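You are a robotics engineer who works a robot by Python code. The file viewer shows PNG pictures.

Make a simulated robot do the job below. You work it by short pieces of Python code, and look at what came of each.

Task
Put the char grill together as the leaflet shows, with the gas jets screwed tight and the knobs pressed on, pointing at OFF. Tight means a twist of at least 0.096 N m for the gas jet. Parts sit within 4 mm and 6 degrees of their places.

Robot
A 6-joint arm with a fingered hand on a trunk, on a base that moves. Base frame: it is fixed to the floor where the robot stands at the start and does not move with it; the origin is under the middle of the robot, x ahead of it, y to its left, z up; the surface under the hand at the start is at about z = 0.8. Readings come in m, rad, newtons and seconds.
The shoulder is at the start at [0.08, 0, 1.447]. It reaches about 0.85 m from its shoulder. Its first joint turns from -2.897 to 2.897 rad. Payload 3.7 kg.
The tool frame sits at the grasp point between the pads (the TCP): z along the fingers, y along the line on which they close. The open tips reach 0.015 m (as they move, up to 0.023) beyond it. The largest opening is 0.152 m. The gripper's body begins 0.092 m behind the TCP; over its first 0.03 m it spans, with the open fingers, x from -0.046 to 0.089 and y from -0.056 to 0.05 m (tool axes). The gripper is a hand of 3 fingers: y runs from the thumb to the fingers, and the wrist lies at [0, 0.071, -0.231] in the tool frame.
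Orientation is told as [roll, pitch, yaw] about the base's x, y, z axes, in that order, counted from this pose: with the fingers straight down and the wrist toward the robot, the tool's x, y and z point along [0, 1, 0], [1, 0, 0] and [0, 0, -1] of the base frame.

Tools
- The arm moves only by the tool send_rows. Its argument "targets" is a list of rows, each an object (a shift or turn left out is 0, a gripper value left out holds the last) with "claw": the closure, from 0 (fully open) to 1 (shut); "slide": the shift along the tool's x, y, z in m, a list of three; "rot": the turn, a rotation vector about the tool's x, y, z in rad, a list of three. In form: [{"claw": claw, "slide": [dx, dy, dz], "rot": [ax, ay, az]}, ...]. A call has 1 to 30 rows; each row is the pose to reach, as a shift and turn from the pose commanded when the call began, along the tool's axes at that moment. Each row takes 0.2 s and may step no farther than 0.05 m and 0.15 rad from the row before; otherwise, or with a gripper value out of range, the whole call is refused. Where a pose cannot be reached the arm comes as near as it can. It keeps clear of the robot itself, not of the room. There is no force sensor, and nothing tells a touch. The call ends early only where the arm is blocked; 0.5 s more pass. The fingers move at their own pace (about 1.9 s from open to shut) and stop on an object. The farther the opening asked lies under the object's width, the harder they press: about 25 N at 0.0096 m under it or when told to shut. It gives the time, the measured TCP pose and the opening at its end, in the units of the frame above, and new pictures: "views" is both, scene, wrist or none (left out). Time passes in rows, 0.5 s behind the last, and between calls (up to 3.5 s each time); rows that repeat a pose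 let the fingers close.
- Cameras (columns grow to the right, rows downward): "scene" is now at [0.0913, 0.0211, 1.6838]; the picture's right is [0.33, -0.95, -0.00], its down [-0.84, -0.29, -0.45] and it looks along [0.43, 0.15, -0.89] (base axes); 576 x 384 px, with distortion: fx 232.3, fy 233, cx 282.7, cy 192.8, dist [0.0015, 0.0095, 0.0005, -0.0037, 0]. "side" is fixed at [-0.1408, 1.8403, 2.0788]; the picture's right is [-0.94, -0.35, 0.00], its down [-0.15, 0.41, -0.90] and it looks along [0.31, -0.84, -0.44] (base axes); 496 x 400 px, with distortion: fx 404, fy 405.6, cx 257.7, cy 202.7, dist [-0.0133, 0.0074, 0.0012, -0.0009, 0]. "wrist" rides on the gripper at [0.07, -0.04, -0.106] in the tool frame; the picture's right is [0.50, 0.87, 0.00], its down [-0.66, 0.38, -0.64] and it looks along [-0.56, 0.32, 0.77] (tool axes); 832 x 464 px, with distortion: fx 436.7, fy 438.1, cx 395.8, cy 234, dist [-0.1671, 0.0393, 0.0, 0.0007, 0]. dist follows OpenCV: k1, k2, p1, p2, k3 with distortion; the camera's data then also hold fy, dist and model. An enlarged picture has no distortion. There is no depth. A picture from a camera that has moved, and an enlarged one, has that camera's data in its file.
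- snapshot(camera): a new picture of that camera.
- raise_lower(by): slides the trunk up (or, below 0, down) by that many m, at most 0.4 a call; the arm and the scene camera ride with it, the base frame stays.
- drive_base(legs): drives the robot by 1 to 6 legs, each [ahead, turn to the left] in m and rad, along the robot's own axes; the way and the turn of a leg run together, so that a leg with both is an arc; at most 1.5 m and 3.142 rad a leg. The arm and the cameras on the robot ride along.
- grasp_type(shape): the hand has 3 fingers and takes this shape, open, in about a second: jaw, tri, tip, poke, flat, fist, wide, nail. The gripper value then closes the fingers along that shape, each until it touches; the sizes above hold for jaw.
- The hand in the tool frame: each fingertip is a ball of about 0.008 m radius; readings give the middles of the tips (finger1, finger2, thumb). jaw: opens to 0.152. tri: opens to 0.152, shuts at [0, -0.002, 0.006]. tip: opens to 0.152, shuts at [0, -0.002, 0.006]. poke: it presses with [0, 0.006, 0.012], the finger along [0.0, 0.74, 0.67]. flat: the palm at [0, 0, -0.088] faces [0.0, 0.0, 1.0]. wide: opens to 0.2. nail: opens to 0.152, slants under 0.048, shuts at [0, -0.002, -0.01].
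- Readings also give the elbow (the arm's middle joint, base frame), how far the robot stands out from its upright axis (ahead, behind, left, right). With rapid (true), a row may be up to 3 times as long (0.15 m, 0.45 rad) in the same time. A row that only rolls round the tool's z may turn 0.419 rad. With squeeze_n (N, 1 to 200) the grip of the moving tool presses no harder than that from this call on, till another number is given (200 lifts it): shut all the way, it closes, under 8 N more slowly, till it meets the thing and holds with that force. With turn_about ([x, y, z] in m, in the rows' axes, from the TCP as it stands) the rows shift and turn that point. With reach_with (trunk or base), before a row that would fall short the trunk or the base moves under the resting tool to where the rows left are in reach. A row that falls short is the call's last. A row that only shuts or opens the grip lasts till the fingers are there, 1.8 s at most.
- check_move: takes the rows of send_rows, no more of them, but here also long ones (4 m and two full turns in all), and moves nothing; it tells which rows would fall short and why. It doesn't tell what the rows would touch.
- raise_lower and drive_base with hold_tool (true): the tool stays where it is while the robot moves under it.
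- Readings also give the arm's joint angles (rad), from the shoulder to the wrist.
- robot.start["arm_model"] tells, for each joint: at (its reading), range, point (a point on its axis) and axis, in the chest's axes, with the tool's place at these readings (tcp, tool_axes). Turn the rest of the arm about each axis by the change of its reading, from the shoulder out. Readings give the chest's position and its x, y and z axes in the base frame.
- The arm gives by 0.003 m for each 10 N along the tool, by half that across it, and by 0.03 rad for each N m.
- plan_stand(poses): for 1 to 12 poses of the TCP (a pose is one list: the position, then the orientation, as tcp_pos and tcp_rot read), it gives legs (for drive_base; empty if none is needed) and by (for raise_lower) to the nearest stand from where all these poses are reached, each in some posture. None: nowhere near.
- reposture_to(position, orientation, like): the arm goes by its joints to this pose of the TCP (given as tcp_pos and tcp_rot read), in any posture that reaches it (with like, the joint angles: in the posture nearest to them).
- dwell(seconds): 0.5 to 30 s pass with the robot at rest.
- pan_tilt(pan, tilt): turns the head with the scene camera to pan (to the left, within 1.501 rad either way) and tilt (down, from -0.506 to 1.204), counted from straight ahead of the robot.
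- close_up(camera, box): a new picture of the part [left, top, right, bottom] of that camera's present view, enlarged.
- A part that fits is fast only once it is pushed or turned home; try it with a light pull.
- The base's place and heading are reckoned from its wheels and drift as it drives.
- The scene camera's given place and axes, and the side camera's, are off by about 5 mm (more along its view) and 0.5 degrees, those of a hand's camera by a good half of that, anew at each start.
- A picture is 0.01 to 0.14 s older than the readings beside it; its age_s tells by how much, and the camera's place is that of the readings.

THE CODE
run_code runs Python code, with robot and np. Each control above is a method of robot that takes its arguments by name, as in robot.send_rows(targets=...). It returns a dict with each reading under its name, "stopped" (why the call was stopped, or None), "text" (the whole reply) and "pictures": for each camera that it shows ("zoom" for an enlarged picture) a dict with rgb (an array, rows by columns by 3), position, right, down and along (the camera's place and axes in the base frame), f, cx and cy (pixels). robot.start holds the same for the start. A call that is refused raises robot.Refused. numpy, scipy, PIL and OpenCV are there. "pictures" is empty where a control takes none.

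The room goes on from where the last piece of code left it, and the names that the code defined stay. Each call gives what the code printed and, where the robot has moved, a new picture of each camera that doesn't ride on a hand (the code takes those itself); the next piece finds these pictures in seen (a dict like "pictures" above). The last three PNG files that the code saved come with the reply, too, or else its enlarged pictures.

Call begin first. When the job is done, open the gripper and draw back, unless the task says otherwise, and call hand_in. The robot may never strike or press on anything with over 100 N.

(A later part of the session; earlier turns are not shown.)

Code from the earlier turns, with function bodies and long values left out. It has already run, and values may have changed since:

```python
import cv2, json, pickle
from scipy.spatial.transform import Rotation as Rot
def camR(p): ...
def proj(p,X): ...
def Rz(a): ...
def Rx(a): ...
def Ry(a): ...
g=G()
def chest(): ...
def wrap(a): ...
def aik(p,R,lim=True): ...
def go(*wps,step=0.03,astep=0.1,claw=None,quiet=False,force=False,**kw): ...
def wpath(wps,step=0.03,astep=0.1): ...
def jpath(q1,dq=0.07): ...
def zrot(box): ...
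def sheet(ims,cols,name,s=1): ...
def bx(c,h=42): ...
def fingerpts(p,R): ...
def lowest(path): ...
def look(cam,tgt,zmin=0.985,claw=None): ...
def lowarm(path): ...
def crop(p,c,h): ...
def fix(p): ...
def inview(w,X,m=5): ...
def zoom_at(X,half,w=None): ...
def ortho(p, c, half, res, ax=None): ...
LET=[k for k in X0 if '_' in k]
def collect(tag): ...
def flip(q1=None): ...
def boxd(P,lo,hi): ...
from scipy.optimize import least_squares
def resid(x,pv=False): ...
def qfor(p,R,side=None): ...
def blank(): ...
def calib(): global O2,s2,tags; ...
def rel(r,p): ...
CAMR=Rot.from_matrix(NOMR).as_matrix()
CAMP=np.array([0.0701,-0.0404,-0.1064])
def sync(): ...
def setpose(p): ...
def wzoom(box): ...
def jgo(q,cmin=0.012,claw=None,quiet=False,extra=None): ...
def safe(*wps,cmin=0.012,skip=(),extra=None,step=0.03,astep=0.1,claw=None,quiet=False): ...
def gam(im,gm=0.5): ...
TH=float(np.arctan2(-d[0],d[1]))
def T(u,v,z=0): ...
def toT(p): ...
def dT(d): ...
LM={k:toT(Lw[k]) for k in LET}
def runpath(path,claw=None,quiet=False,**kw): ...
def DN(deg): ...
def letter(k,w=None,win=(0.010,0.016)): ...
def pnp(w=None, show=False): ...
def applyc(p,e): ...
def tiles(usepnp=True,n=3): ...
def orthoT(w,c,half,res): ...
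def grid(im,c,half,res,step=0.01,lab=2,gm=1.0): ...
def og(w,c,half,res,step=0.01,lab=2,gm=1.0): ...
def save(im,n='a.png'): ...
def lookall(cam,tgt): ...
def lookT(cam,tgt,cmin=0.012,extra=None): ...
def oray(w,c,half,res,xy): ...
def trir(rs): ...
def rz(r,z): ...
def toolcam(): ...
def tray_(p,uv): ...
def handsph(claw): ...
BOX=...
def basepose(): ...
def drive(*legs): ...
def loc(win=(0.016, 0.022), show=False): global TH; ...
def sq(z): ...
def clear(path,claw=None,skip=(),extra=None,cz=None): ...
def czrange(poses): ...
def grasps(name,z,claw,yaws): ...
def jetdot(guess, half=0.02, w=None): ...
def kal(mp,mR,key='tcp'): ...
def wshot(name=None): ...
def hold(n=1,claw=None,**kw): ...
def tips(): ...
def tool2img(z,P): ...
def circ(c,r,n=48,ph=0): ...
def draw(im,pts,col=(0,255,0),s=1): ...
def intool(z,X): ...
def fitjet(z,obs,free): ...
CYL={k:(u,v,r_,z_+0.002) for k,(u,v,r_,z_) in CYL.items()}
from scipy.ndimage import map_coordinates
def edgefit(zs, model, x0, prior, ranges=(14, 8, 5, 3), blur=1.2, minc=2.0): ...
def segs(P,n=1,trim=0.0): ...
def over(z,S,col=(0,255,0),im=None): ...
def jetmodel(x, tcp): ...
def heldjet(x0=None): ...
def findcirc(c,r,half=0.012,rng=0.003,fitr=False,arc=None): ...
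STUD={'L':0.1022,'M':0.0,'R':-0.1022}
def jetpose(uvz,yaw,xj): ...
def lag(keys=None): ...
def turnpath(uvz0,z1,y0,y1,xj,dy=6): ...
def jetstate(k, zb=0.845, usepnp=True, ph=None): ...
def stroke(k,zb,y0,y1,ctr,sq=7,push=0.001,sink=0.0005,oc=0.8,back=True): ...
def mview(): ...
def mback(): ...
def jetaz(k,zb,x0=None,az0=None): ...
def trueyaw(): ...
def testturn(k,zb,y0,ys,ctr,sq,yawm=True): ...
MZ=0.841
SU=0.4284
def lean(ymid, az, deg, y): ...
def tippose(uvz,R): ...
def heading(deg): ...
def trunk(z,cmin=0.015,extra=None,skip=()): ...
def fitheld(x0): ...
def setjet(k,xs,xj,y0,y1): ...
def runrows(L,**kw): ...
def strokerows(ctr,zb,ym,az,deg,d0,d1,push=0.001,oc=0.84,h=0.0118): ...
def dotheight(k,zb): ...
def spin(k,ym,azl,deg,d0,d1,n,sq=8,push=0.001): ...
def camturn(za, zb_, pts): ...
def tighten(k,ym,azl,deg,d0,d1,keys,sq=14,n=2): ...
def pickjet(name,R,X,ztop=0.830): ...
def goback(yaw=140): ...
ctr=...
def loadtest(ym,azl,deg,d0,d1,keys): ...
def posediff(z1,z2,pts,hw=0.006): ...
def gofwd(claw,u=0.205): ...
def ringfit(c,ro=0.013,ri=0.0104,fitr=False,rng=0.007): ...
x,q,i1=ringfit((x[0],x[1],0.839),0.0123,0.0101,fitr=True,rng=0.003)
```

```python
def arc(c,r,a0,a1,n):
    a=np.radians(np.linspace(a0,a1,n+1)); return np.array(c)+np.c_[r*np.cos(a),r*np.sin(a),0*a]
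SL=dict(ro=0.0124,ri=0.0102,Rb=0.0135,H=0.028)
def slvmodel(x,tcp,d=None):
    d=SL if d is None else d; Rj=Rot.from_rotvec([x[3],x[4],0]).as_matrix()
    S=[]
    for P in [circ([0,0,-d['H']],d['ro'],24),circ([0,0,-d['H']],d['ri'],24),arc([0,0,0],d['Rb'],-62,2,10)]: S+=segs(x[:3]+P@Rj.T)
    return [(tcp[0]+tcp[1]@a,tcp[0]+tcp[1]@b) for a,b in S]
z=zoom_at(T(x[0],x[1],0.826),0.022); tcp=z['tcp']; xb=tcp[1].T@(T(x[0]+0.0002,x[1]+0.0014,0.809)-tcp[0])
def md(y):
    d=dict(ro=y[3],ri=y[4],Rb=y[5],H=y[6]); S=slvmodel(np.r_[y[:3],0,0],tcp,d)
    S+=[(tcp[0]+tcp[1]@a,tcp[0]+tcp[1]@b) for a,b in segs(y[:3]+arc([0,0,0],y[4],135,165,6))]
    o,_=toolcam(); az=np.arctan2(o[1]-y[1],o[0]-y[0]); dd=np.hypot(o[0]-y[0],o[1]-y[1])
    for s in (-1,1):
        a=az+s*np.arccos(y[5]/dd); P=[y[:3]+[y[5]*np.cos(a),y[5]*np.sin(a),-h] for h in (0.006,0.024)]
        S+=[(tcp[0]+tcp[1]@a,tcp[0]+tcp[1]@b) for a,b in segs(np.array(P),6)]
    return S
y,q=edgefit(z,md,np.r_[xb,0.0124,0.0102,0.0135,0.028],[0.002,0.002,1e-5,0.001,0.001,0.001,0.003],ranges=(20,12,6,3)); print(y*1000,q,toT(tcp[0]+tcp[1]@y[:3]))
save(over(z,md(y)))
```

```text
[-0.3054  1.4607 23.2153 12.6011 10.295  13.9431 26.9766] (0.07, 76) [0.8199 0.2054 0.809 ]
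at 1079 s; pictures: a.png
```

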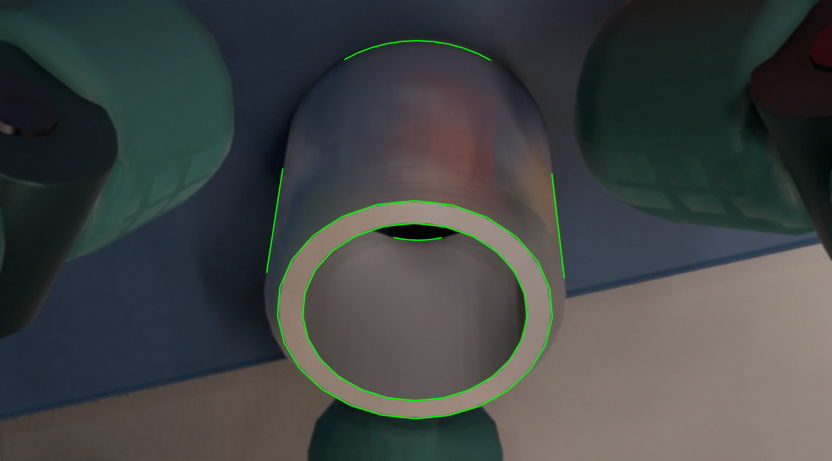

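```python
SL=dict(ro=0.01255,ri=0.01025,Rb=0.0139,H=0.0269)
def heldslv(x0):
    w=g.w; z=zoom_at(w['tcp'][0]+w['tcp'][1]@(x0[:3]-[0,0,0.014]),0.02)
    x,q=edgefit(z,lambda x:slvmodel(x,z['tcp']),x0,[0.002,0.002,0.001,0.05,0.05],ranges=(16,10,5,3))
    print('sleeve base in tool mm',(x[:3]*1000).round(2),'tilt deg',np.degrees(x[3:5]).round(1),q)
    return x,over(z,slvmodel(x,z['tcp']))[:,170:660]
def gripslv(name,c):
    safe((T(c[0],c[1],0.8315),None),step=0.008,skip=(name,'mat'),cmin=0.003,quiet=True)
    hold(3,1.0,squeeze_n=7); print(tips()); wshot()
    xa,ia=heldslv(np.r_[g.R.T@(T(c[0],c[1],0.809)-g.p),0,0])
    go((g.p+[0,0,0.02],None),step=0.005,quiet=True); go((g.p+[0,0,0.04],None),step=0.015,quiet=True)
    wshot(); xb,ib=heldslv(xa); del CYL[name]; g.claw=0.83
    return xb,[ia,ib]
xj,ims=gripslv('slvA',(0.8200,0.2051))
goback()
sheet(ims,2,'a.png',0.7)
```

```text
tips [[17.6, 9.4, 6.1], [-17.3, 9.9, 6.6], [0.6, -18.9, 5.6]] circle c [0.  0.7] r 19.6 w 21.4
sleeve base in tool mm [ 1.74  0.31 20.76] tilt deg [-0.3  0.6] (0.4, 58)
sleeve base in tool mm [ 2.07  0.37 20.38] tilt deg [-1.   1.2] (0.49, 58)
chest 1.4753 tcp [0.819  0.205  1.0163]
base (array([0.0043, 0.0456]), np.float64(9.116264432189855)) stopped None [] tcp [0.4766 0.0833 1.0416]
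loc: too few 1
at 1091 s; pictures: scene, side, a.png
```

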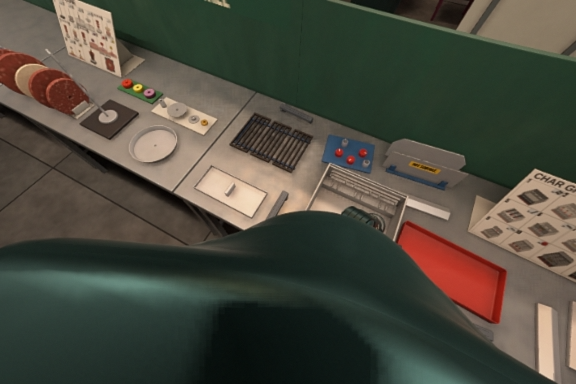

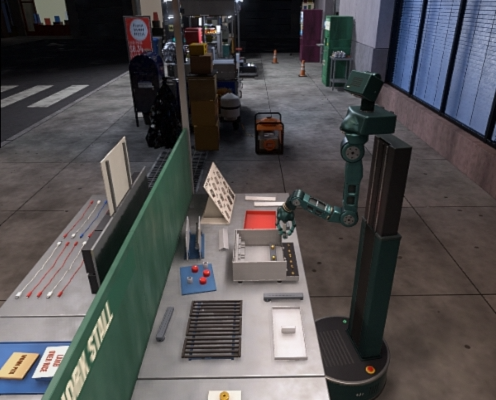

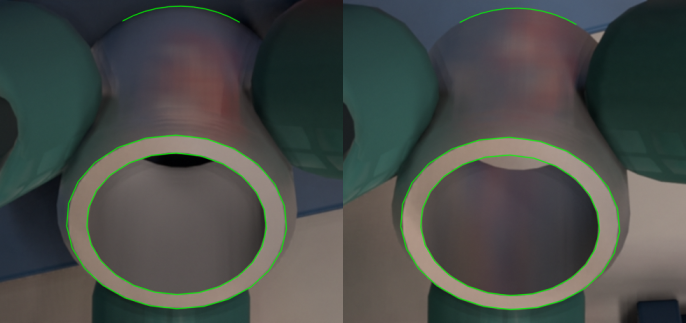

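```python
def camfor(p,R):
    d=dict(g.w); d['raw']=(p+R@CAMP,R@CAMR); return fix(d)
best=[]
for yw in (100,110,120,130,140):
    for u in np.arange(0.32,0.48,0.02):
        for v in np.arange(-0.02,0.16,0.02):
            for zz in (0.98,1.02):
                p,R=T(u,v,zz),DN(yw); c,C=chest()
                if not [s for s in aik(C.T@(p-c),C.T@R) if s[2]==(1,-1) and s[1]>0.1]: continue
                uv=proj(camfor(p,R),[T(*LM[k]) for k in LET]); n=((uv[:,1]>22)&(uv[:,1]<112)&(uv[:,0]>60)&(uv[:,0]<770)).sum()
                best.append((int(n),yw,round(u,2),round(v,2),zz))
best.sort(reverse=True); print(best[:6])
_,yw,u,v,zz=best[0]; LOCP=(u,v,zz,yw)
safe((T(u,v,zz),DN(yw)),quiet=True); loc(); save(g.w['rgb'],'b.png')
def heldslv(x0,zfix=0.0223):
    w=g.w; z=zoom_at(w['tcp'][0]+w['tcp'][1]@(x0[:3]-[0,0,0.014]),0.02); x0=np.array(x0); o,_=toolcam()
    x0[:3]=o+(x0[:3]-o)*(zfix-o[2])/(x0[2]-o[2])
    md=lambda x:slvmodel(x,z['tcp'],dict(ro=SL['ro']+x[5],ri=SL['ri']+x[6],Rb=SL['Rb'],H=SL['H']))
    x,q=edgefit(z,md,np.r_[x0[:5],0,0],[0.002,0.002,0.00001,0.05,0.05,0.0003,0.0003],ranges=(16,10,5,3))
    print('sleeve base in tool mm',(x[:3]*1000).round(2),'tilt deg',np.degrees(x[3:5]).round(1),'dr',(x[5:]*1000).round(2),q)
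    return x[:5],over(z,md(x))[:,170:660]
def hoverslv(k,yaw,xj):
    safe((T(SU,STUD[k]*0.8,0.985),DN(yaw)),quiet=True)
    safe(jetpose((SU,STUD[k],0.93),yaw,xj),step=0.015,cmin=0.003,quiet=True)
    safe(jetpose((SU,STUD[k],MZ+0.0211+0.034),yaw,xj),step=0.01,cmin=0.003)
    wshot(); xj,i1=heldslv(xj)
    X,im,z=jetdot((SU,STUD[k],MZ+0.0211),0.012); print('jet top',X)
    return xj,X,[i1,cv2.resize(im,(461,461))]
xj,X,ims=hoverslv('M',140,xj); sheet(ims,2,'a.png',0.7)
```

```text
[(3, 130, np.float64(0.34), np.float64(-0.02), 1.02), (3, 120, np.float64(0.46), np.float64(0.02), 1.02), (3, 120, np.float64(0.42), np.float64(0.04), 1.02), (3, 120, np.float64(0.42), np.float64(-0.02), 1.02), (3, 120, np.float64(0.38), np.float64(0.06), 1.02), (3, 120, np.float64(0.38), np.float64(0.0), 1.02)]
loc n 3 shift mm [-0.6 -2.2] rot deg -0.24 res 0.28 scale 0.9966
loc n 4 shift mm [-0.   0.1] rot deg -0.01 res 0.37 scale 0.9963
at T [0.4299 0.0005 0.9159] yaw 139.9 d [ 0.5 -0.7 -0.6] da [ 3. -4. -2.] w 0.0231 cz 1.4747
sleeve base in tool mm [ 1.39  0.43 22.3 ] tilt deg [0.8 2.2] dr [0.25 0.25] (0.88, 58)
jet top [0.4291 0.0036 0.8621]
at 1096 s; pictures: scene, side, b.png, a.png
```

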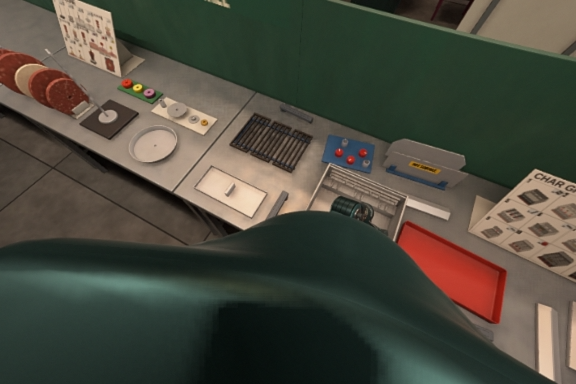

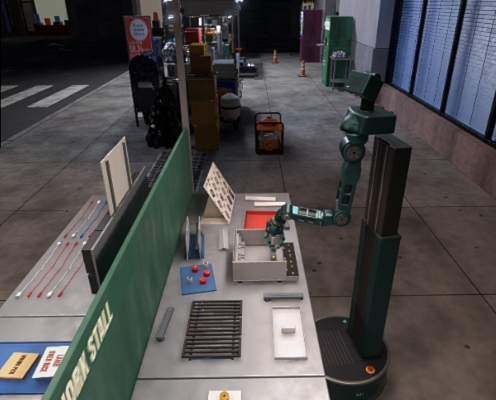

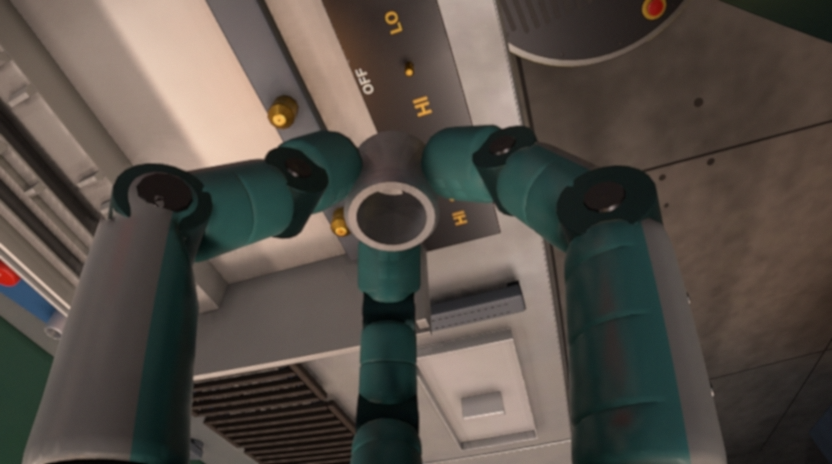

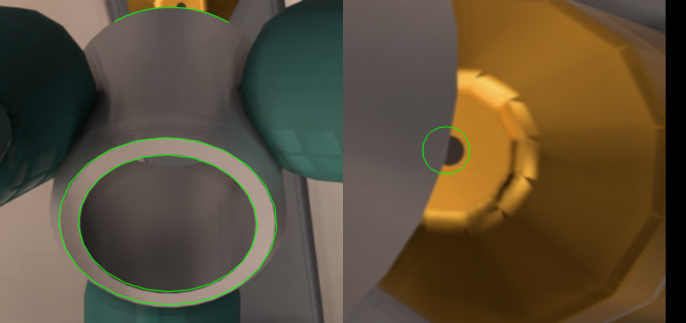

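```python
def placeslv(k,yaw,xj,oc=0.77):
    go(jetpose((SU,STUD[k],MZ+0.0211+0.044),yaw,xj),step=0.01,quiet=True)
    wshot(); xj,i1=heldslv(xj,0.0215); X,im,z=jetdot((SU,STUD[k],MZ+0.0211),0.012); print('jet top',X)
    if np.hypot(X[0]-SU,X[1]-STUD[k])>0.006: raise RuntimeError('jet not found')
    print(clear([jetpose((X[0],X[1],MZ),yaw,xj)],oc,skip=('manif','j'+k)))
    go(jetpose((X[0],X[1],MZ+0.04),yaw,xj),step=0.008,astep=0.03,quiet=True); go(jetpose((X[0],X[1],MZ+0.023),yaw,xj),step=0.006)
    g.free=False
    for zz in (MZ+0.013,MZ+0.006,MZ+0.0005):
        go(jetpose((X[0],X[1],zz),yaw,xj),step=0.002)
        wshot(); x2,i2=heldslv(xj,0.0215)
        if g.dp[2]>0.003 or np.linalg.norm(x2[:3]-xj[:3])>0.003: sheet([g.w['rgb'],i2],2,'a.png',0.7); raise RuntimeError('blocked')
    hold(3,oc); g.free=True
    go((g.p+[0,0,0.035],None),step=0.007,quiet=True)
    wshot(); x,q,i3=ringfit((X[0],X[1],MZ+0.027),0.01265,0.01035,fitr=True,rng=0.003); print('sleeve rim',(x*1000).round(1),q)
    CYL['j'+k]=(SU,STUD[k],0.014,MZ+0.028)
    sheet([cv2.resize(im,(461,461)),i2,i3],3,'a.png',0.7)
placeslv('M',140,xj)
```

```text
sleeve base in tool mm [ 1.07  0.63 21.5 ] tilt deg [-0.1  0.7] dr [0.07 0.08] (0.12, 51)
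jet top [0.4283 0.0029 0.8621]
(0.0208, 'panel', (0, 5))
at T [0.4303 0.0038 0.8861] yaw 139.8 d [1.1 0.7 0.6] da [ 0. -2. -3.] w 0.0231 cz 1.4747
at T [0.4287 0.003  0.8764] yaw 139.9 d [-0.5 -0.1  0.9] da [-1. -3. -1.] w 0.0232 cz 1.4747
sleeve base in tool mm [ 1.4  -0.15 21.5 ] tilt deg [1.9 1.3] dr [0.13 0.13] (0.47, 58)
at T [0.4292 0.0033 0.8691] yaw 139.9 d [-0.1  0.2  0.6] da [ 0. -2. -1.] w 0.0234 cz 1.4747
sleeve base in tool mm [ 1.31  0.1  21.5 ] tilt deg [1.  0.9] dr [0.12 0.12] (0.52, 57)
at T [0.4291 0.0025 0.863 ] yaw 139.9 d [-0.2 -0.7 -0. ] da [ 0. -2. -1.] w 0.023 cz 1.4747
sleeve base in tool mm [ 1.49 -0.05 21.5 ] tilt deg [1.1 1.3] dr [0.14 0.13] (0.53, 58)
sleeve rim [429.4   2.6  12.6  10.3] (0.03, 59)
at 1106 s; pictures: scene, side, a.png
```

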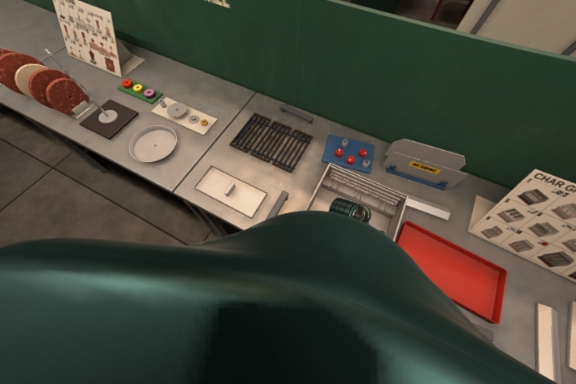

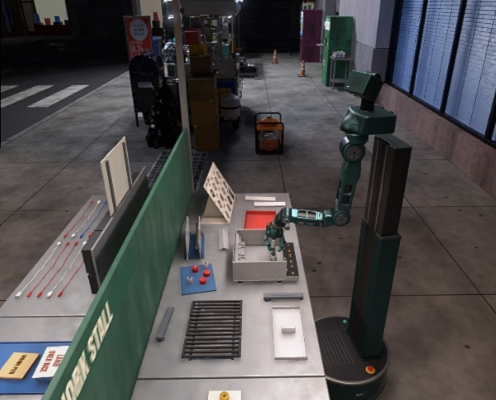

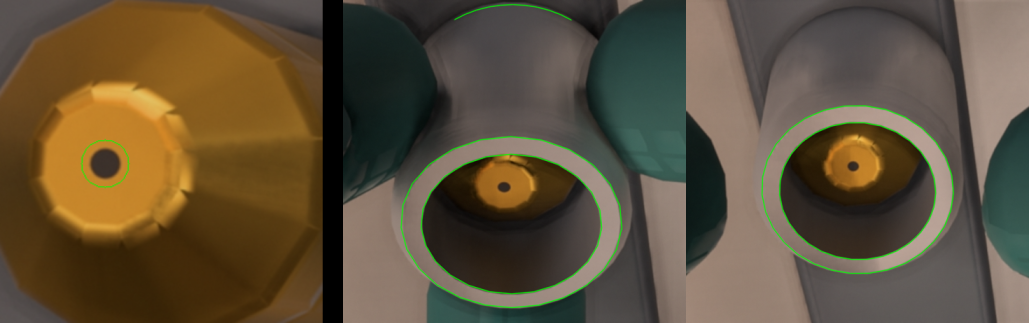

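```python
def goback(yaw=140):
    trunk(1.476)
    safe((T(0.68,0.12,1.04),DN(yaw)),quiet=True)
    drive([-(basepose()[0][0]+0.0)/np.cos(np.radians(basepose()[1])),0])
    safe((T(0.38,0.0,1.0),DN(122)),quiet=True)
    loc()
def fetchslv(name,yaw,cz):
    u,v=CYL[name][:2]
    safe((T(min(u,0.82),v,1.03),DN(yaw)),quiet=True)
    trunk(cz)
    safe((T(u,v,0.90),DN(yaw)),step=0.015,quiet=True); safe((T(u,v,0.88),DN(yaw)),step=0.015,quiet=True)
    wshot(); x,q,i1=ringfit((u,v,0.836),0.0126,0.0103,fitr=True); print(x*1000,q)
    if q[0]>0.5: sheet([g.w['rgb'],i1],2,'a.png',0.7); raise RuntimeError('ring')
    safe((T(x[0],x[1],0.85),None),step=0.01,skip=(name,),cmin=0.003,quiet=True)
    wshot(); x,q,i1=ringfit((x[0],x[1],0.836),0.0126,0.0103,fitr=True,rng=0.003); print(x*1000,q)
    return gripslv(name,x)
safe((T(SU,0.02,0.98),None),quiet=True)
gofwd(0.75)
xj,ims=fetchslv('slvB',148,1.33)
goback()
xj,X,im2=hoverslv('L',98,xj); sheet(ims+im2,4,'a.png',0.55)
```

```text
base (array([0.2102, 0.0783]), np.float64(9.70654672997067)) stopped None [] tcp [0.6851 0.1138 1.0767]
chest 1.3312 tcp [0.8199 0.1515 0.8886]
[859.5658 153.7475  12.5978  10.2881] (0.06, 60)
[859.8019 153.2474  12.6315  10.3119] (0.06, 60)
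tips [[17.4, 11.0, 6.1], [-17.2, 9.5, 6.0], [-0.2, -19.2, 5.8]] circle c [0.5 0.6] r 19.8 w 24.0
sleeve base in tool mm [ 0.99 -0.31 22.3 ] tilt deg [ 0.1 -0. ] dr [0.18 0.16] (0.57, 54)
sleeve base in tool mm [ 1.75 -0.35 22.3 ] tilt deg [0.2 2. ] dr [0.16 0.16] (0.45, 57)
chest 1.4741 tcp [0.8591 0.1544 1.036 ]
base (array([-0.0006,  0.0461]), np.float64(8.961701596300605)) stopped None [] tcp [0.4703 0.0809 1.0396]
loc n 2 shift mm [0.6 1.3] rot deg -0.09 res 0.02 scale 1.0013
at T [0.4301 0.1024 0.9193] yaw 97.8 d [ 0.8 -0.2  0.9] da [ 2. -2. -4.] w 0.024 cz 1.4749
sleeve base in tool mm [ 1.94 -0.37 22.3 ] tilt deg [1.  1.8] dr [0.2  0.18] (0.76, 58)
jet top [0.4271 0.1013 0.8621]
at 1136 s; pictures: scene, side, a.png
```

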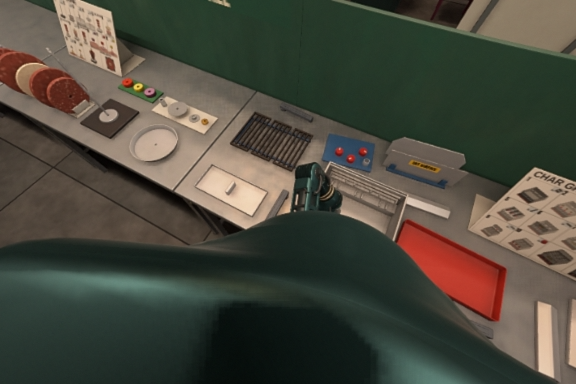

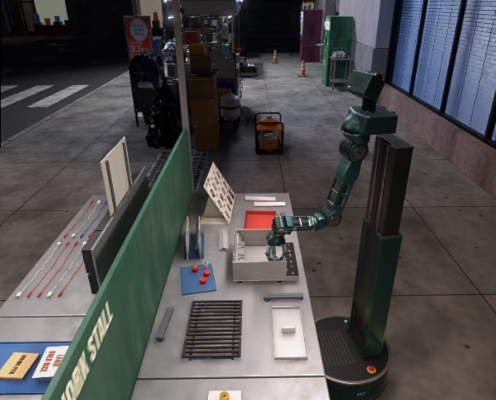

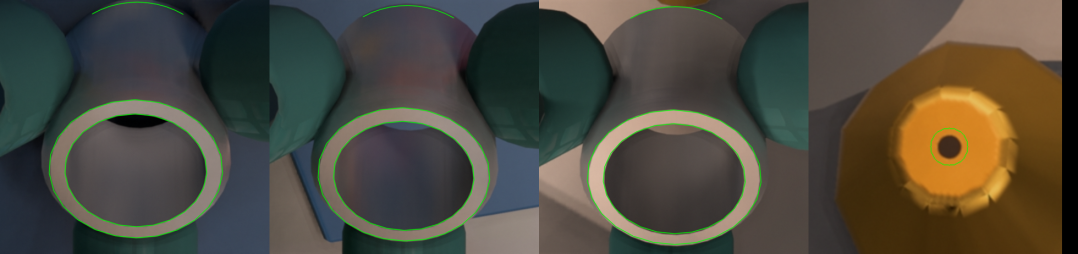

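```python
placeslv('L',98,xj,0.78)
```

```text
sleeve base in tool mm [ 2.1  -0.67 21.5 ] tilt deg [1.2 0.8] dr [0.08 0.08] (0.53, 58)
jet top [0.4276 0.102  0.8621]
(0.007, 'wallL', (0, 14))
at T [0.4293 0.1034 0.8865] yaw 97.7 d [-0.  1.  1.] da [-2.  3. -5.] w 0.0244 cz 1.4749
at T [0.4301 0.1024 0.8762] yaw 97.9 d [ 0.8 -0.1  0.7] da [-4.  1. -3.] w 0.0235 cz 1.4749
sleeve base in tool mm [ 2.89 -0.89 21.5 ] tilt deg [1.3 3.1] dr [0.08 0.09] (0.59, 58)
at T [0.4291 0.1022 0.8698] yaw 97.9 d [-0.2 -0.2  1.3] da [-2.  2. -3.] w 0.0231 cz 1.4749
sleeve base in tool mm [ 2.74 -0.46 21.5 ] tilt deg [0.1 2.6] dr [0.08 0.08] (0.51, 58)
at T [0.4289 0.1016 0.8643] yaw 97.9 d [-0.4 -0.8  1.3] da [-3.  3. -2.] w 0.0245 cz 1.4749
sleeve base in tool mm [ 1.98 -0.39 21.5 ] tilt deg [0.8 1.1] dr [0.05 0.03] (0.09, 58)
sleeve rim [428.3 103.3  12.6  10.3] (0.03, 60)
at 1146 s; pictures: scene, side, a.png
```

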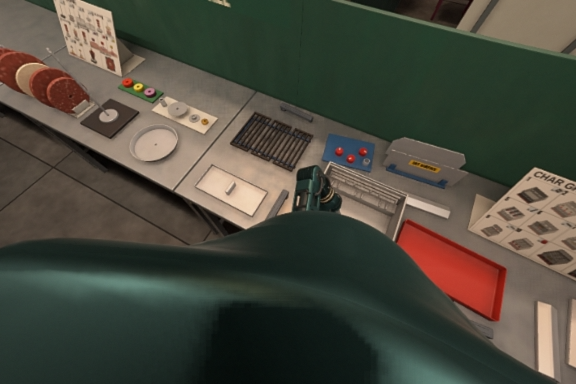

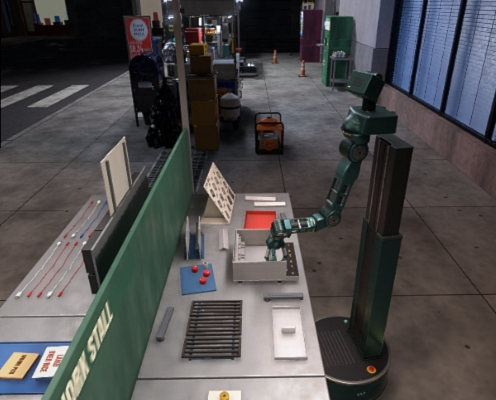

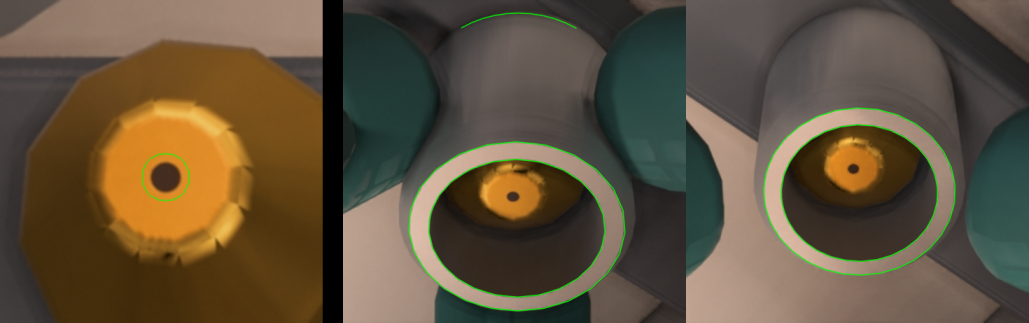

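```python
safe((T(SU,0.09,0.97),None),cmin=0.003,step=0.015,quiet=True)
gofwd(0.75)
xj,ims=fetchslv('slvC',135,1.39)
goback()
xj,X,im2=hoverslv('R',142,xj); sheet(ims+im2,4,'a.png',0.55)
```

```text
base (array([0.2042, 0.0793]), np.float64(9.109964480310527)) stopped None [] tcp [0.6908 0.1141 1.0799]
chest 1.3915 tcp [0.7878 0.0201 0.9461]
[792.451   21.6599  12.6205  10.306 ] (0.04, 60)
[792.6075  21.7597  12.6942  10.3595] (0.04, 60)
tips [[18.6, 9.9, 6.0], [-16.4, 10.0, 6.4], [0.3, -20.1, 6.3]] circle c [1.1 0. ] r 20.1 w 24.9
sleeve base in tool mm [ 0.92  0.06 22.3 ] tilt deg [-0.5 -0.1] dr [0.25 0.23] (0.46, 56)
sleeve base in tool mm [ 0.42  0.08 22.3 ] tilt deg [-0.5 -1. ] dr [0.2  0.18] (0.21, 48)
chest 1.473 tcp [0.7929 0.0222 0.9769]
base (array([-0.0015,  0.0417]), np.float64(8.938077141771274)) stopped None [] tcp [0.4768 0.0845 1.0397]
loc n 2 shift mm [-0.9 -1.8] rot deg -0.32 res 0.07 scale 0.9956
at T [ 0.4295 -0.1012  0.9175] yaw 141.8 d [ 0.7  0.3 -0.9] da [ 1.  2. -3.] w 0.0243 cz 1.4724
sleeve base in tool mm [ 0.57  0.13 22.3 ] tilt deg [0. 0.] dr [0.16 0.17] (0.19, 51)
jet top [ 0.4295 -0.1011  0.8621]
at 1176 s; pictures: scene, side, a.png
```

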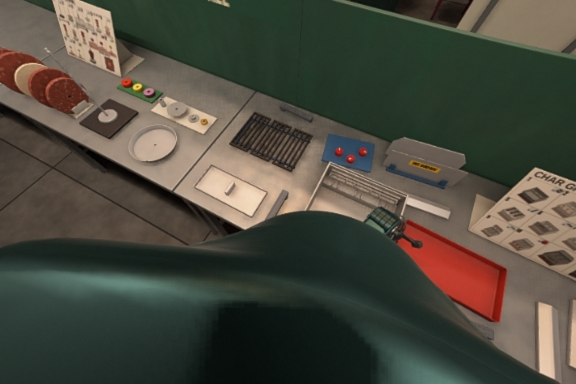

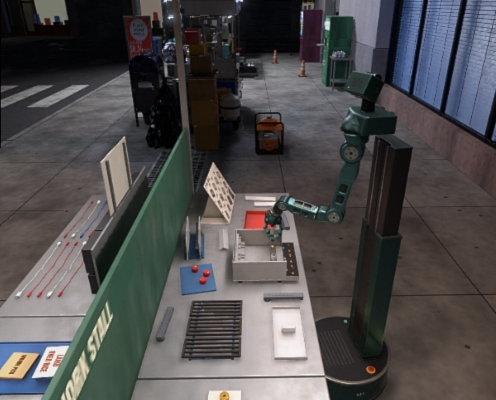

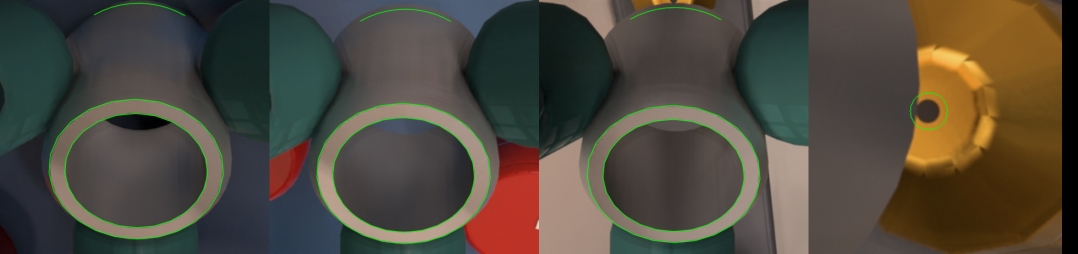

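```python
placeslv('R',142,xj,0.78)
```

```text
sleeve base in tool mm [ 1.07 -0.13 21.5 ] tilt deg [-0. -0.] dr [0.06 0.08] (0.07, 50)
jet top [ 0.43   -0.1015  0.8621]
(0.0079, 'wallR', (0, 20))
at T [ 0.4297 -0.0999  0.8841] yaw 141.8 d [-0.9  0.7 -1.4] da [-0.  0. -3.] w 0.0243 cz 1.4724
at T [ 0.4304 -0.1005  0.8751] yaw 141.8 d [-0.1  0.1 -0.4] da [-0.  0. -3.] w 0.0242 cz 1.4724
sleeve base in tool mm [ 1.55 -0.41 21.5 ] tilt deg [0.6 1. ] dr [0.13 0.13] (0.53, 58)
at T [ 0.4301 -0.1002  0.8679] yaw 141.8 d [-0.5  0.4 -0.6] da [-0.  0. -3.] w 0.0246 cz 1.4724
sleeve base in tool mm [ 1.21  0.02 21.5 ] tilt deg [-0.3  0.7] dr [0.07 0.07] (0.05, 48)
at T [ 0.4301 -0.1007  0.863 ] yaw 141.8 d [-0.4 -0.1  0. ] da [-0.  0. -3.] w 0.0246 cz 1.4724
sleeve base in tool mm [ 0.81  0.15 21.5 ] tilt deg [-0.5 -0.4] dr [0.04 0.06] (0.35, 55)
sleeve rim [ 430.2 -102.1   12.6   10.3] (0.04, 59)
at 1186 s; pictures: scene, side, a.png
```

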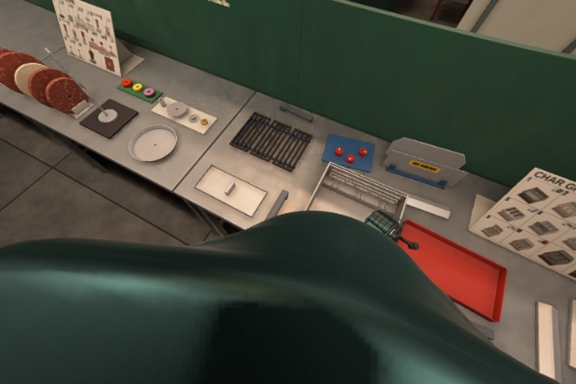

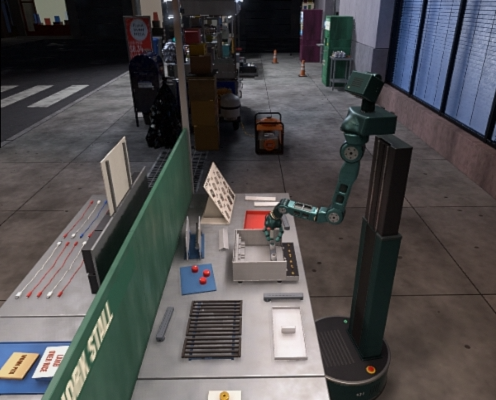

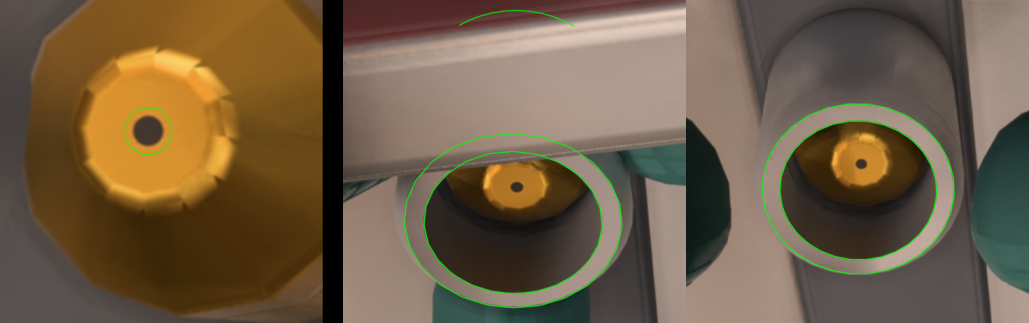

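```python
safe((T(SU,-0.09,0.97),None),cmin=0.003,step=0.015,quiet=True)
safe((T(0.46,0.0,1.06),DN(140)),claw=0.0,quiet=True)
lookT((0.40,0.42,1.17),(0.41,0.45,0.81))
T1=tiles(False); t1_=(T1,(0.41,0.46,0.805),(0.15,0.24),0.0005); save(og(*t1_))
lookT((0.24,0.30,1.08),(0.41,0.45,0.81))
T2=tiles(False); t2_=(T2,(0.41,0.46,0.805),(0.15,0.24),0.0005); save(og(*t2_),'b.png')
print(toT(T1['position']),toT(T2['position']))
```

```text
at T [0.41   0.431  1.0363] yaw -128.5 d [ 0.   1.2 -0.8] da [-5.  2.  2.] w 0.1519 cz 1.4724
at T [0.3075 0.35   0.9775] yaw 157.0 d [ 0.3 -1.4  1. ] da [ 4.  1. -0.] w 0.1519 cz 1.4724
[0.3981 0.4196 1.1667] [0.2392 0.3016 1.0776]
at 1198 s; pictures: scene, side, a.png, b.png
```

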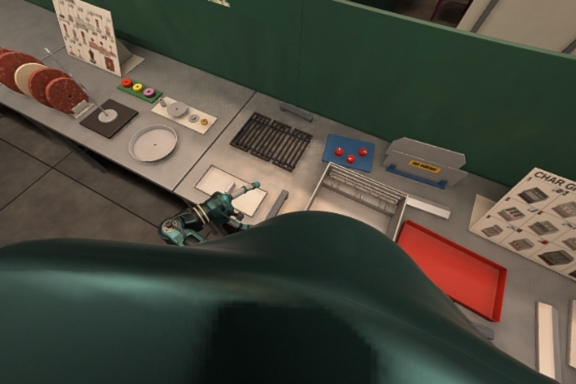

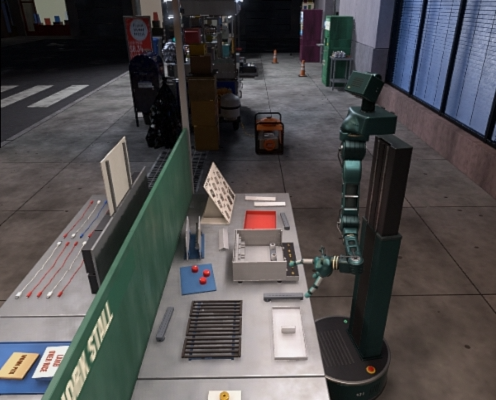

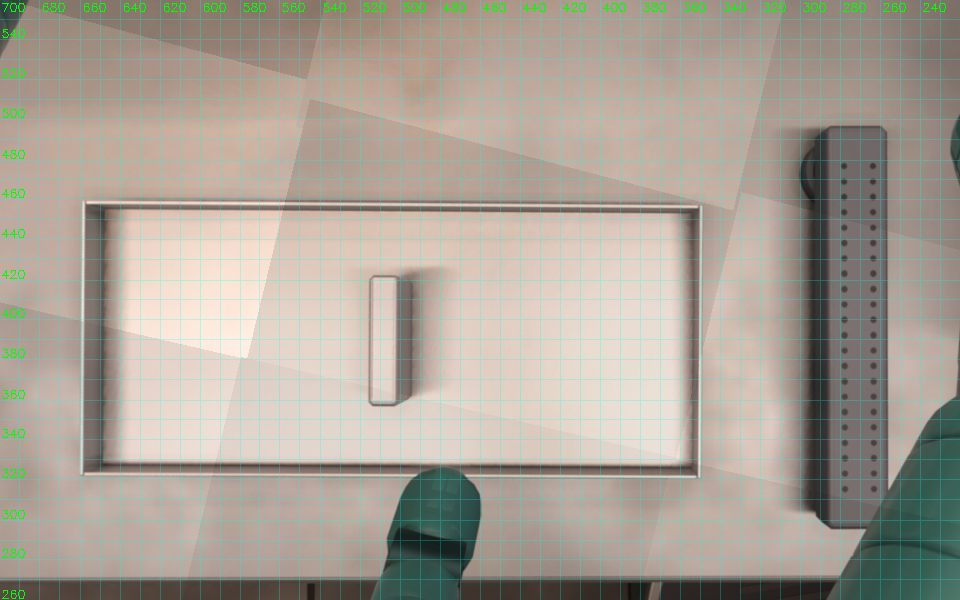

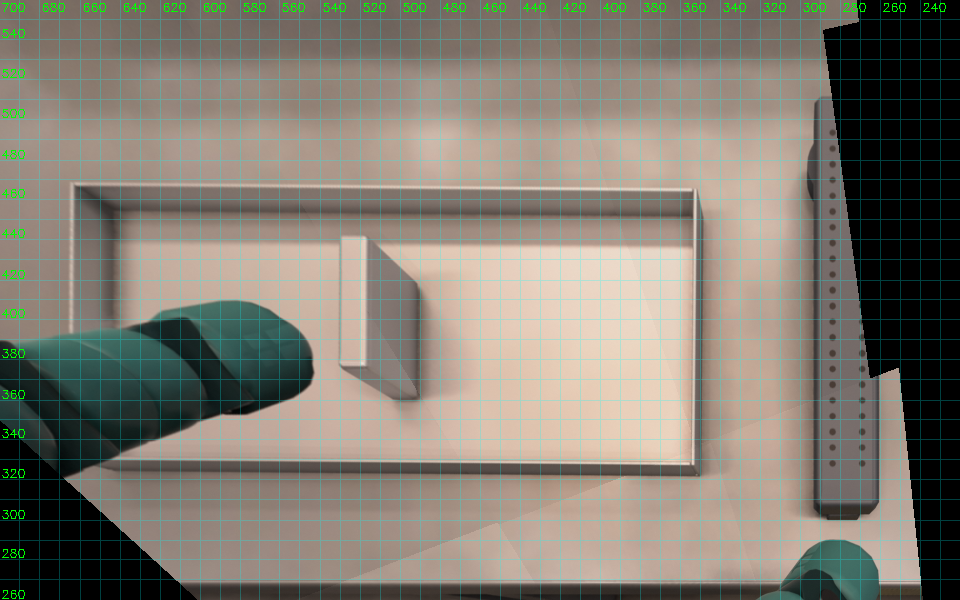

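```python
for n,a,b in [('tray FL',(84,202),(72,184)),('tray FR',(700,207),(695,190)),('tray NR',(699,476.5),(693,464)),
 ('handle FL',(370,276),(341,237)),('handle FR',(398,276),(367,237)),('handle NL',(370,405),(340,365)),('handle NR',(397,405),(366,365)),
 ('handle foot NR',(412,397),(419,400)),('floor FL',(104,209),(117,210)),('floor FR',(686,213),(695,215)),
 ('hole1',(844,166),(832.5,132.5)),('hole last L',(845,489),(832.5,463)),('hole last R',(874,489),(862,463))]:
    X,e=trir([oray(*t1_,a),oray(*t2_,b)]); print('%-16s'%n,(X*1000).round(1),round(e*1000,1))
blank()
```

```text
tray FL          [457.4 649.  816.9] 1.0
tray FR          [455. 351. 816.] 1.0
tray NR          [324.  351.8 815.4] 0.6
handle FL        [420.4 506.9 832.6] 0.8
handle FR        [420.1 494.2 833.4] 0.3
handle NL        [361.5 505.9 834.8] 1.3
handle NR        [361.3 493.6 835.4] 1.0
handle foot NR   [361.3 494.1 800.5] 0.8
floor FL         [457.1 648.5 800.9] 2.0
floor FR         [454.8 354.5 800.3] 1.7
hole1            [472.3 285.6 827.1] 0.8
hole last L      [320.6 285.5 827.3] 0.6
hole last R      [320.6 271.9 827.4] 0.6
at 1198 s; pictures: a.png
```

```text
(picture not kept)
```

```python
def fingercaps():
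    F=np.array(g.r['fingertips']); out=[]
    for f,a in zip(F,np.radians([30,150,270])):
        e=np.array([np.cos(a),np.sin(a),0]); cl=1-(f@e-0.008)/0.076
        rk=np.interp(cl,[0,0.5,0.7,0.8,0.9,1],[0.078,0.068,0.0606,0.056,0.0505,0.046]); rm=np.interp(cl,[0,0.7,0.8,0.9,1],[0.083,0.041,0.035,0.0283,0.021])
        P=[f,e*rm+[0,0,-0.012],e*rk+[0,0,-0.042],e*0.045+[0,0,-0.09]]
        for A,B in zip(P[:-1],P[1:]): out+=[A+(B-A)*t for t in np.linspace(0,1,7)]
    return np.array(out)
def visible(z,M,rad=0.0135):
    C_=z['tcp'][0]+z['caps']@z['tcp'][1].T; o=z['position']; v=M-o; L=np.linalg.norm(v,axis=1); v=v/L[:,None]
    t=(C_-o)@v.T; d=np.linalg.norm((C_-o)[:,None]-t[...,None]*v[None],axis=-1)
    return ~((d<rad)&(t<L[None]+0.005)).any(0)
def edgefit(zs,model,x0,prior,ranges=(14,8,5,3),blur=1.2,minc=2.0,occl=False):
    zs=zs if isinstance(zs,list) else [zs]; x0=np.array(x0,float); x=x0.copy(); prior=np.array(prior,float)
    F=[cv2.GaussianBlur(gam(z['rgb'],0.6).astype('f4'),(0,0),blur) for z in zs]
    def pts(x):
        S=np.array(model(x)); return (S[:,0]+S[:,1])/2,S[:,1]
    for Rg in ranges:
        M,E=pts(x); D=[]
        for z,f in zip(zs,F):
            a=proj(z,M);t=proj(z,M+(E-M)*0.2)-a;t/=np.linalg.norm(t,axis=1)[:,None]+1e-9;n=np.c_[-t[:,1],t[:,0]]
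            s=np.arange(-Rg-1,Rg+1.01,0.5); Q=a[:,None]+s[None,:,None]*n[:,None]
            ok=(Q[...,0].min(1)>1)&(Q[...,0].max(1)<f.shape[1]-2)&(Q[...,1].min(1)>1)&(Q[...,1].max(1)<f.shape[0]-2)&(((M-z['position'])@camR(z))[:,2]>0.02)
            if occl: ok&=visible(z,M)
            if not ok.any(): continue
            Q=np.clip(np.nan_to_num(Q),-10,2000)
            I=np.stack([sum(map_coordinates(f[...,c],[Q[...,1]+k*t[:,1:2],Q[...,0]+k*t[:,0:1]],order=1) for k in (-2,0,2))/3 for c in range(3)],-1)
            gr=np.linalg.norm(I[:,4:]-I[:,:-4],axis=-1); ss=s[2:-2]; j=(gr*(1-0.3*(ss/Rg)**2)).argmax(1); st=gr[np.arange(len(j)),j]
            ok&=st>minc; D.append((z,ok,a+ss[j][:,None]*n,n))
        def f_(x):
            M,_=pts(x); return np.concatenate([((proj(z,M[ok])-q[ok])*n[ok]).sum(1) for z,ok,q,n in D if ok.any()]+[(x-x0)/prior])
        s_=least_squares(f_,x,loss='cauchy',f_scale=max(1,Rg/5),x_scale=prior); x=s_.x
    r=s_.fun[:-len(x)]; g.cov=np.sqrt(np.diag(np.linalg.inv(s_.jac.T@s_.jac))); return x,(float(np.median(np.abs(r)).round(2)),len(r))
def wtiles(n=2):
    w=wshot(); w['caps']=fingercaps(); out=[]
    for i in range(n):
        for j in range(n):
            z=wzoom([i*832/n,j*464/n,(i+1)*832/n,(j+1)*464/n]); z['caps']=w['caps']; out.append(z)
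    w['tiles']=out; w['frame']=(g.O.copy(),TH); return w
def Rv(x): return Rz(x[2])@Ry(x[1])@Rx(x[0])
def rigid(S,x):
    # S: segments in the part's axes; x: place (table axes), roll, pitch, yaw
    return (np.array(S)@Rv(x[3:6]).T+x[:3])@Rz(TH).T+g.O
def rect(hu,hv,z,n=10,trim=0.04,cu=0,cv=0):
    return segs(np.array([[cu+hu,cv+hv,z],[cu+hu,cv-hv,z],[cu-hu,cv-hv,z],[cu-hu,cv+hv,z],[cu+hu,cv+hv,z]]),n,trim)
def pr(x): return '%s mm, %s deg'%((np.array(x[:3])*1000).round(1),np.degrees(x[3:6]).round(2))
def mosaic(w,S,s=1.0):
    n=int(np.sqrt(len(w['tiles']))); ims=[]
    for j in range(n):
        for i in range(n):
            z=w['tiles'][i*n+j]; M=(S[:,0]+S[:,1])/2; ok=visible(z,M)&(((M-z['position'])@camR(z))[:,2]>0.02); ims.append(over(z,S[ok]))
    sheet(ims,n,'a.png',s)
BOX['tray']=([0.323,0.35,0.8],[0.458,0.65,0.818]); BOX['burnB']=([0.303,0.262,0.8],[0.492,0.298,0.83]); BOX['grates']=([0.60,0.33,0.8],[0.87,0.68,0.84])
jgo(qfor(T(0.39,0.46,1.03),DN(160)),claw=0.75)
print(czrange([(T(0.39,0.4957,z_),DN(150)) for z_ in (0.83,0.90)]))
blank()
```

```text
at T [0.3888 0.4621 1.0305] yaw 160.1 d [-1.2  2.   0.4] da [-2. -1.  2.] w 0.0393 cz 1.4727
[(1.22, 0.04), (1.23, 0.05), (1.24, 0.07), (1.25, 0.09), (1.26, 0.11), (1.27, 0.14), (1.28, 0.16), (1.29, 0.18), (1.3, 0.2), (1.31, 0.23), (1.32, 0.25), (1.33, 0.26), (1.34, 0.14)]
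at 1201 s; pictures: scene, side, a.png
```

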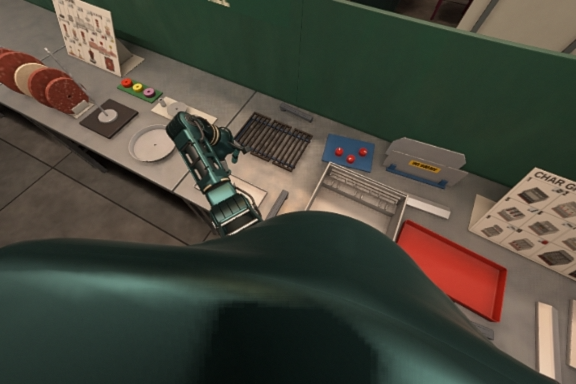

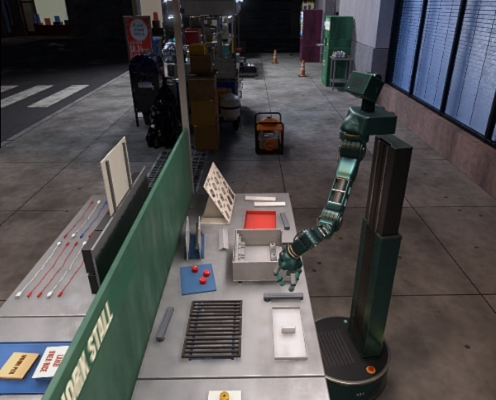

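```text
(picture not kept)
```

```python
trunk(1.36); safe((T(0.39,0.47,0.95),DN(153)),quiet=True); trunk(1.31)
safe((T(0.39,0.4957,0.89),DN(149.6)))
w=wtiles()
def traymodel(d):  # origin: middle of the tray's underside
    return rect(d[0],d[1],d[2],14)+rect(d[0]-d[3],d[1]-d[3],d[2],14)+rect(d[4],d[5],d[6],5,0.15)
TD=np.array([0.0665,0.150,0.0145,0.002,0.030,0.0065,0.033])
x0=np.r_[0.390,0.5002,0.802,0,0,np.radians(-0.46)]
md=lambda x:rigid(traymodel(x[6:]),x[:6])
x,q=edgefit(w['tiles'],md,np.r_[x0,TD],[0.003,0.003,1e-4,0.002,0.002,0.01,0.001,0.001,0.0005,0.0005,0.001,0.0005,0.0005],ranges=(14,8,4),occl=True)
print(pr(x),(x[6:]*1000).round(1),q); mosaic(w,md(x),0.7)
```

```text
chest 1.3595 tcp [0.3906 0.4605 0.918 ]
chest 1.3099 tcp [0.3908 0.471  0.8997]
at T [0.388  0.4966 0.8889] yaw 149.7 d [-2.   0.9 -1.1] da [2. 2. 2.] w 0.0384 cz 1.3099
[391.1 498.3 802. ] mm, [ 0.01  0.04 -0.33] deg [ 65.3 149.8  14.4   0.   30.    6.2  33. ] (0.07, 51)
at 1205 s; pictures: scene, side, a.png
```

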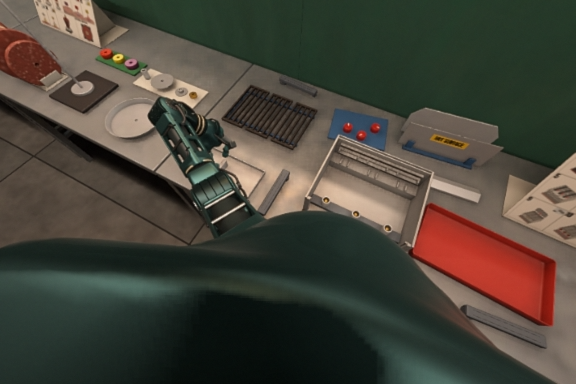

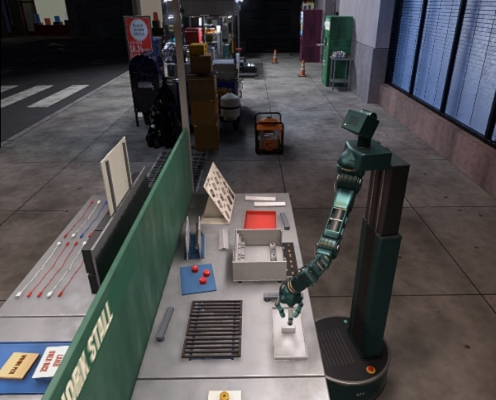

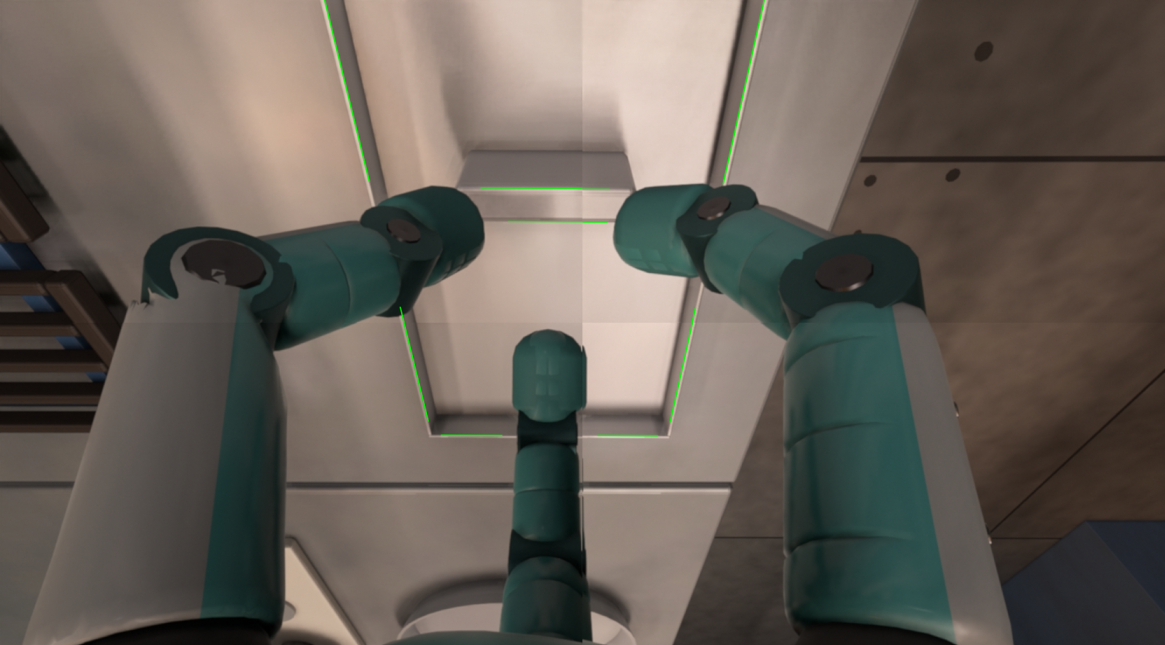

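```python
TRAYS=np.array(rect(0.0653,0.1498,0.0144,16)+rect(0.030,0.0062,0.033,8,0.15))
def objR(x): return Rz(TH)@Rv(x[3:6])
def inhand(x,tcp): return tcp[1].T@(T(*x[:3])-tcp[0]), tcp[1].T@objR(x)
def predict(H,tcp=None):
    p,R=(g.p,g.R) if tcp is None else tcp
    return np.r_[toT(p+R@H[0]),Rot.from_matrix(Rz(TH).T@R@H[1]).as_euler('xyz')]
def toolfor(x,H):
    R=objR(x)@H[1].T; return T(*x[:3])-R@H[0],R
def fitobj(S,x0,prior,ranges=(14,8,4),s=0.6,n=2,w=None):
    w=wtiles(n) if w is None else w; md=lambda x:rigid(S,x)
    x,q=edgefit(w['tiles'],md,x0,prior,ranges=ranges,occl=True); print('fit',pr(x),q,'sd',(g.cov*1000).round(1))
    if s: mosaic(w,md(x),s)
    return x,w
xt=x[:6].copy()
safe((T(xt[0],xt[1]-0.0045,0.85),DN(149.7)),step=0.01,cmin=0.003,skip=('tray',),quiet=True)
go((T(xt[0],xt[1]-0.0045,0.830),None),step=0.005)
xt,w=fitobj(TRAYS,xt,[0.003,0.003,1e-4,0.002,0.002,0.01],s=0)
hold(3,1.0,squeeze_n=15); print(tips())
xt,w=fitobj(TRAYS,xt,[0.003,0.003,1e-4,0.002,0.002,0.01],s=0); H=inhand(xt,w['tcp'])
go((g.p+[0,0,0.012],None),step=0.003,quiet=True); go((g.p+[0,0,0.025],None),step=0.008); print(tips())
xt,w=fitobj(TRAYS,predict(H),[0.003,0.003,0.002,0.03,0.03,0.03]); print(pr(predict(H,w['tcp'])))
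```

```text
at T [0.3902 0.4942 0.8305] yaw 149.7 d [-0.9  0.3  0.5] da [ 3.  3. -0.] w 0.0384 cz 1.3099
fit [390.1 499.8 801.9] mm, [-0.11 -0.13 -0.22] deg (0.44, 60) sd [0.1 0.2 0.1 0.9 1.8 1.1]
tips [[9.1, 4.7, 7.2], [-18.8, 10.8, 6.9], [0.4, -17.9, 5.4]] circle c [-7.  -2.1] r 17.5 w 14.2
fit [391.1 502.1 801.8] mm, [-0.1  -0.16 -0.38] deg (0.17, 40) sd [0.1 0.1 0.1 0.7 1.6 1.2]
at T [0.3908 0.4928 0.867 ] yaw 149.7 d [-0.  -1.2 -0.1] da [ 0.  2. -0.] w 0.014 cz 1.3111
tips [[6.5, 2.7, 4.9], [-18.9, 11.0, 5.6], [0.6, -7.7, 2.5]] circle c [-7.3  3.6] r 13.8 w 14.0
fit [391.4 501.3 839.5] mm, [-2.25  0.12 -0.77] deg (0.26, 33) sd [0.1 0.2 0.1 0.8 2.9 1.3]
[391.1 502.  838.5] mm, [-0.08 -0.13 -0.39] deg
at 1212 s; pictures: scene, side, a.png
```

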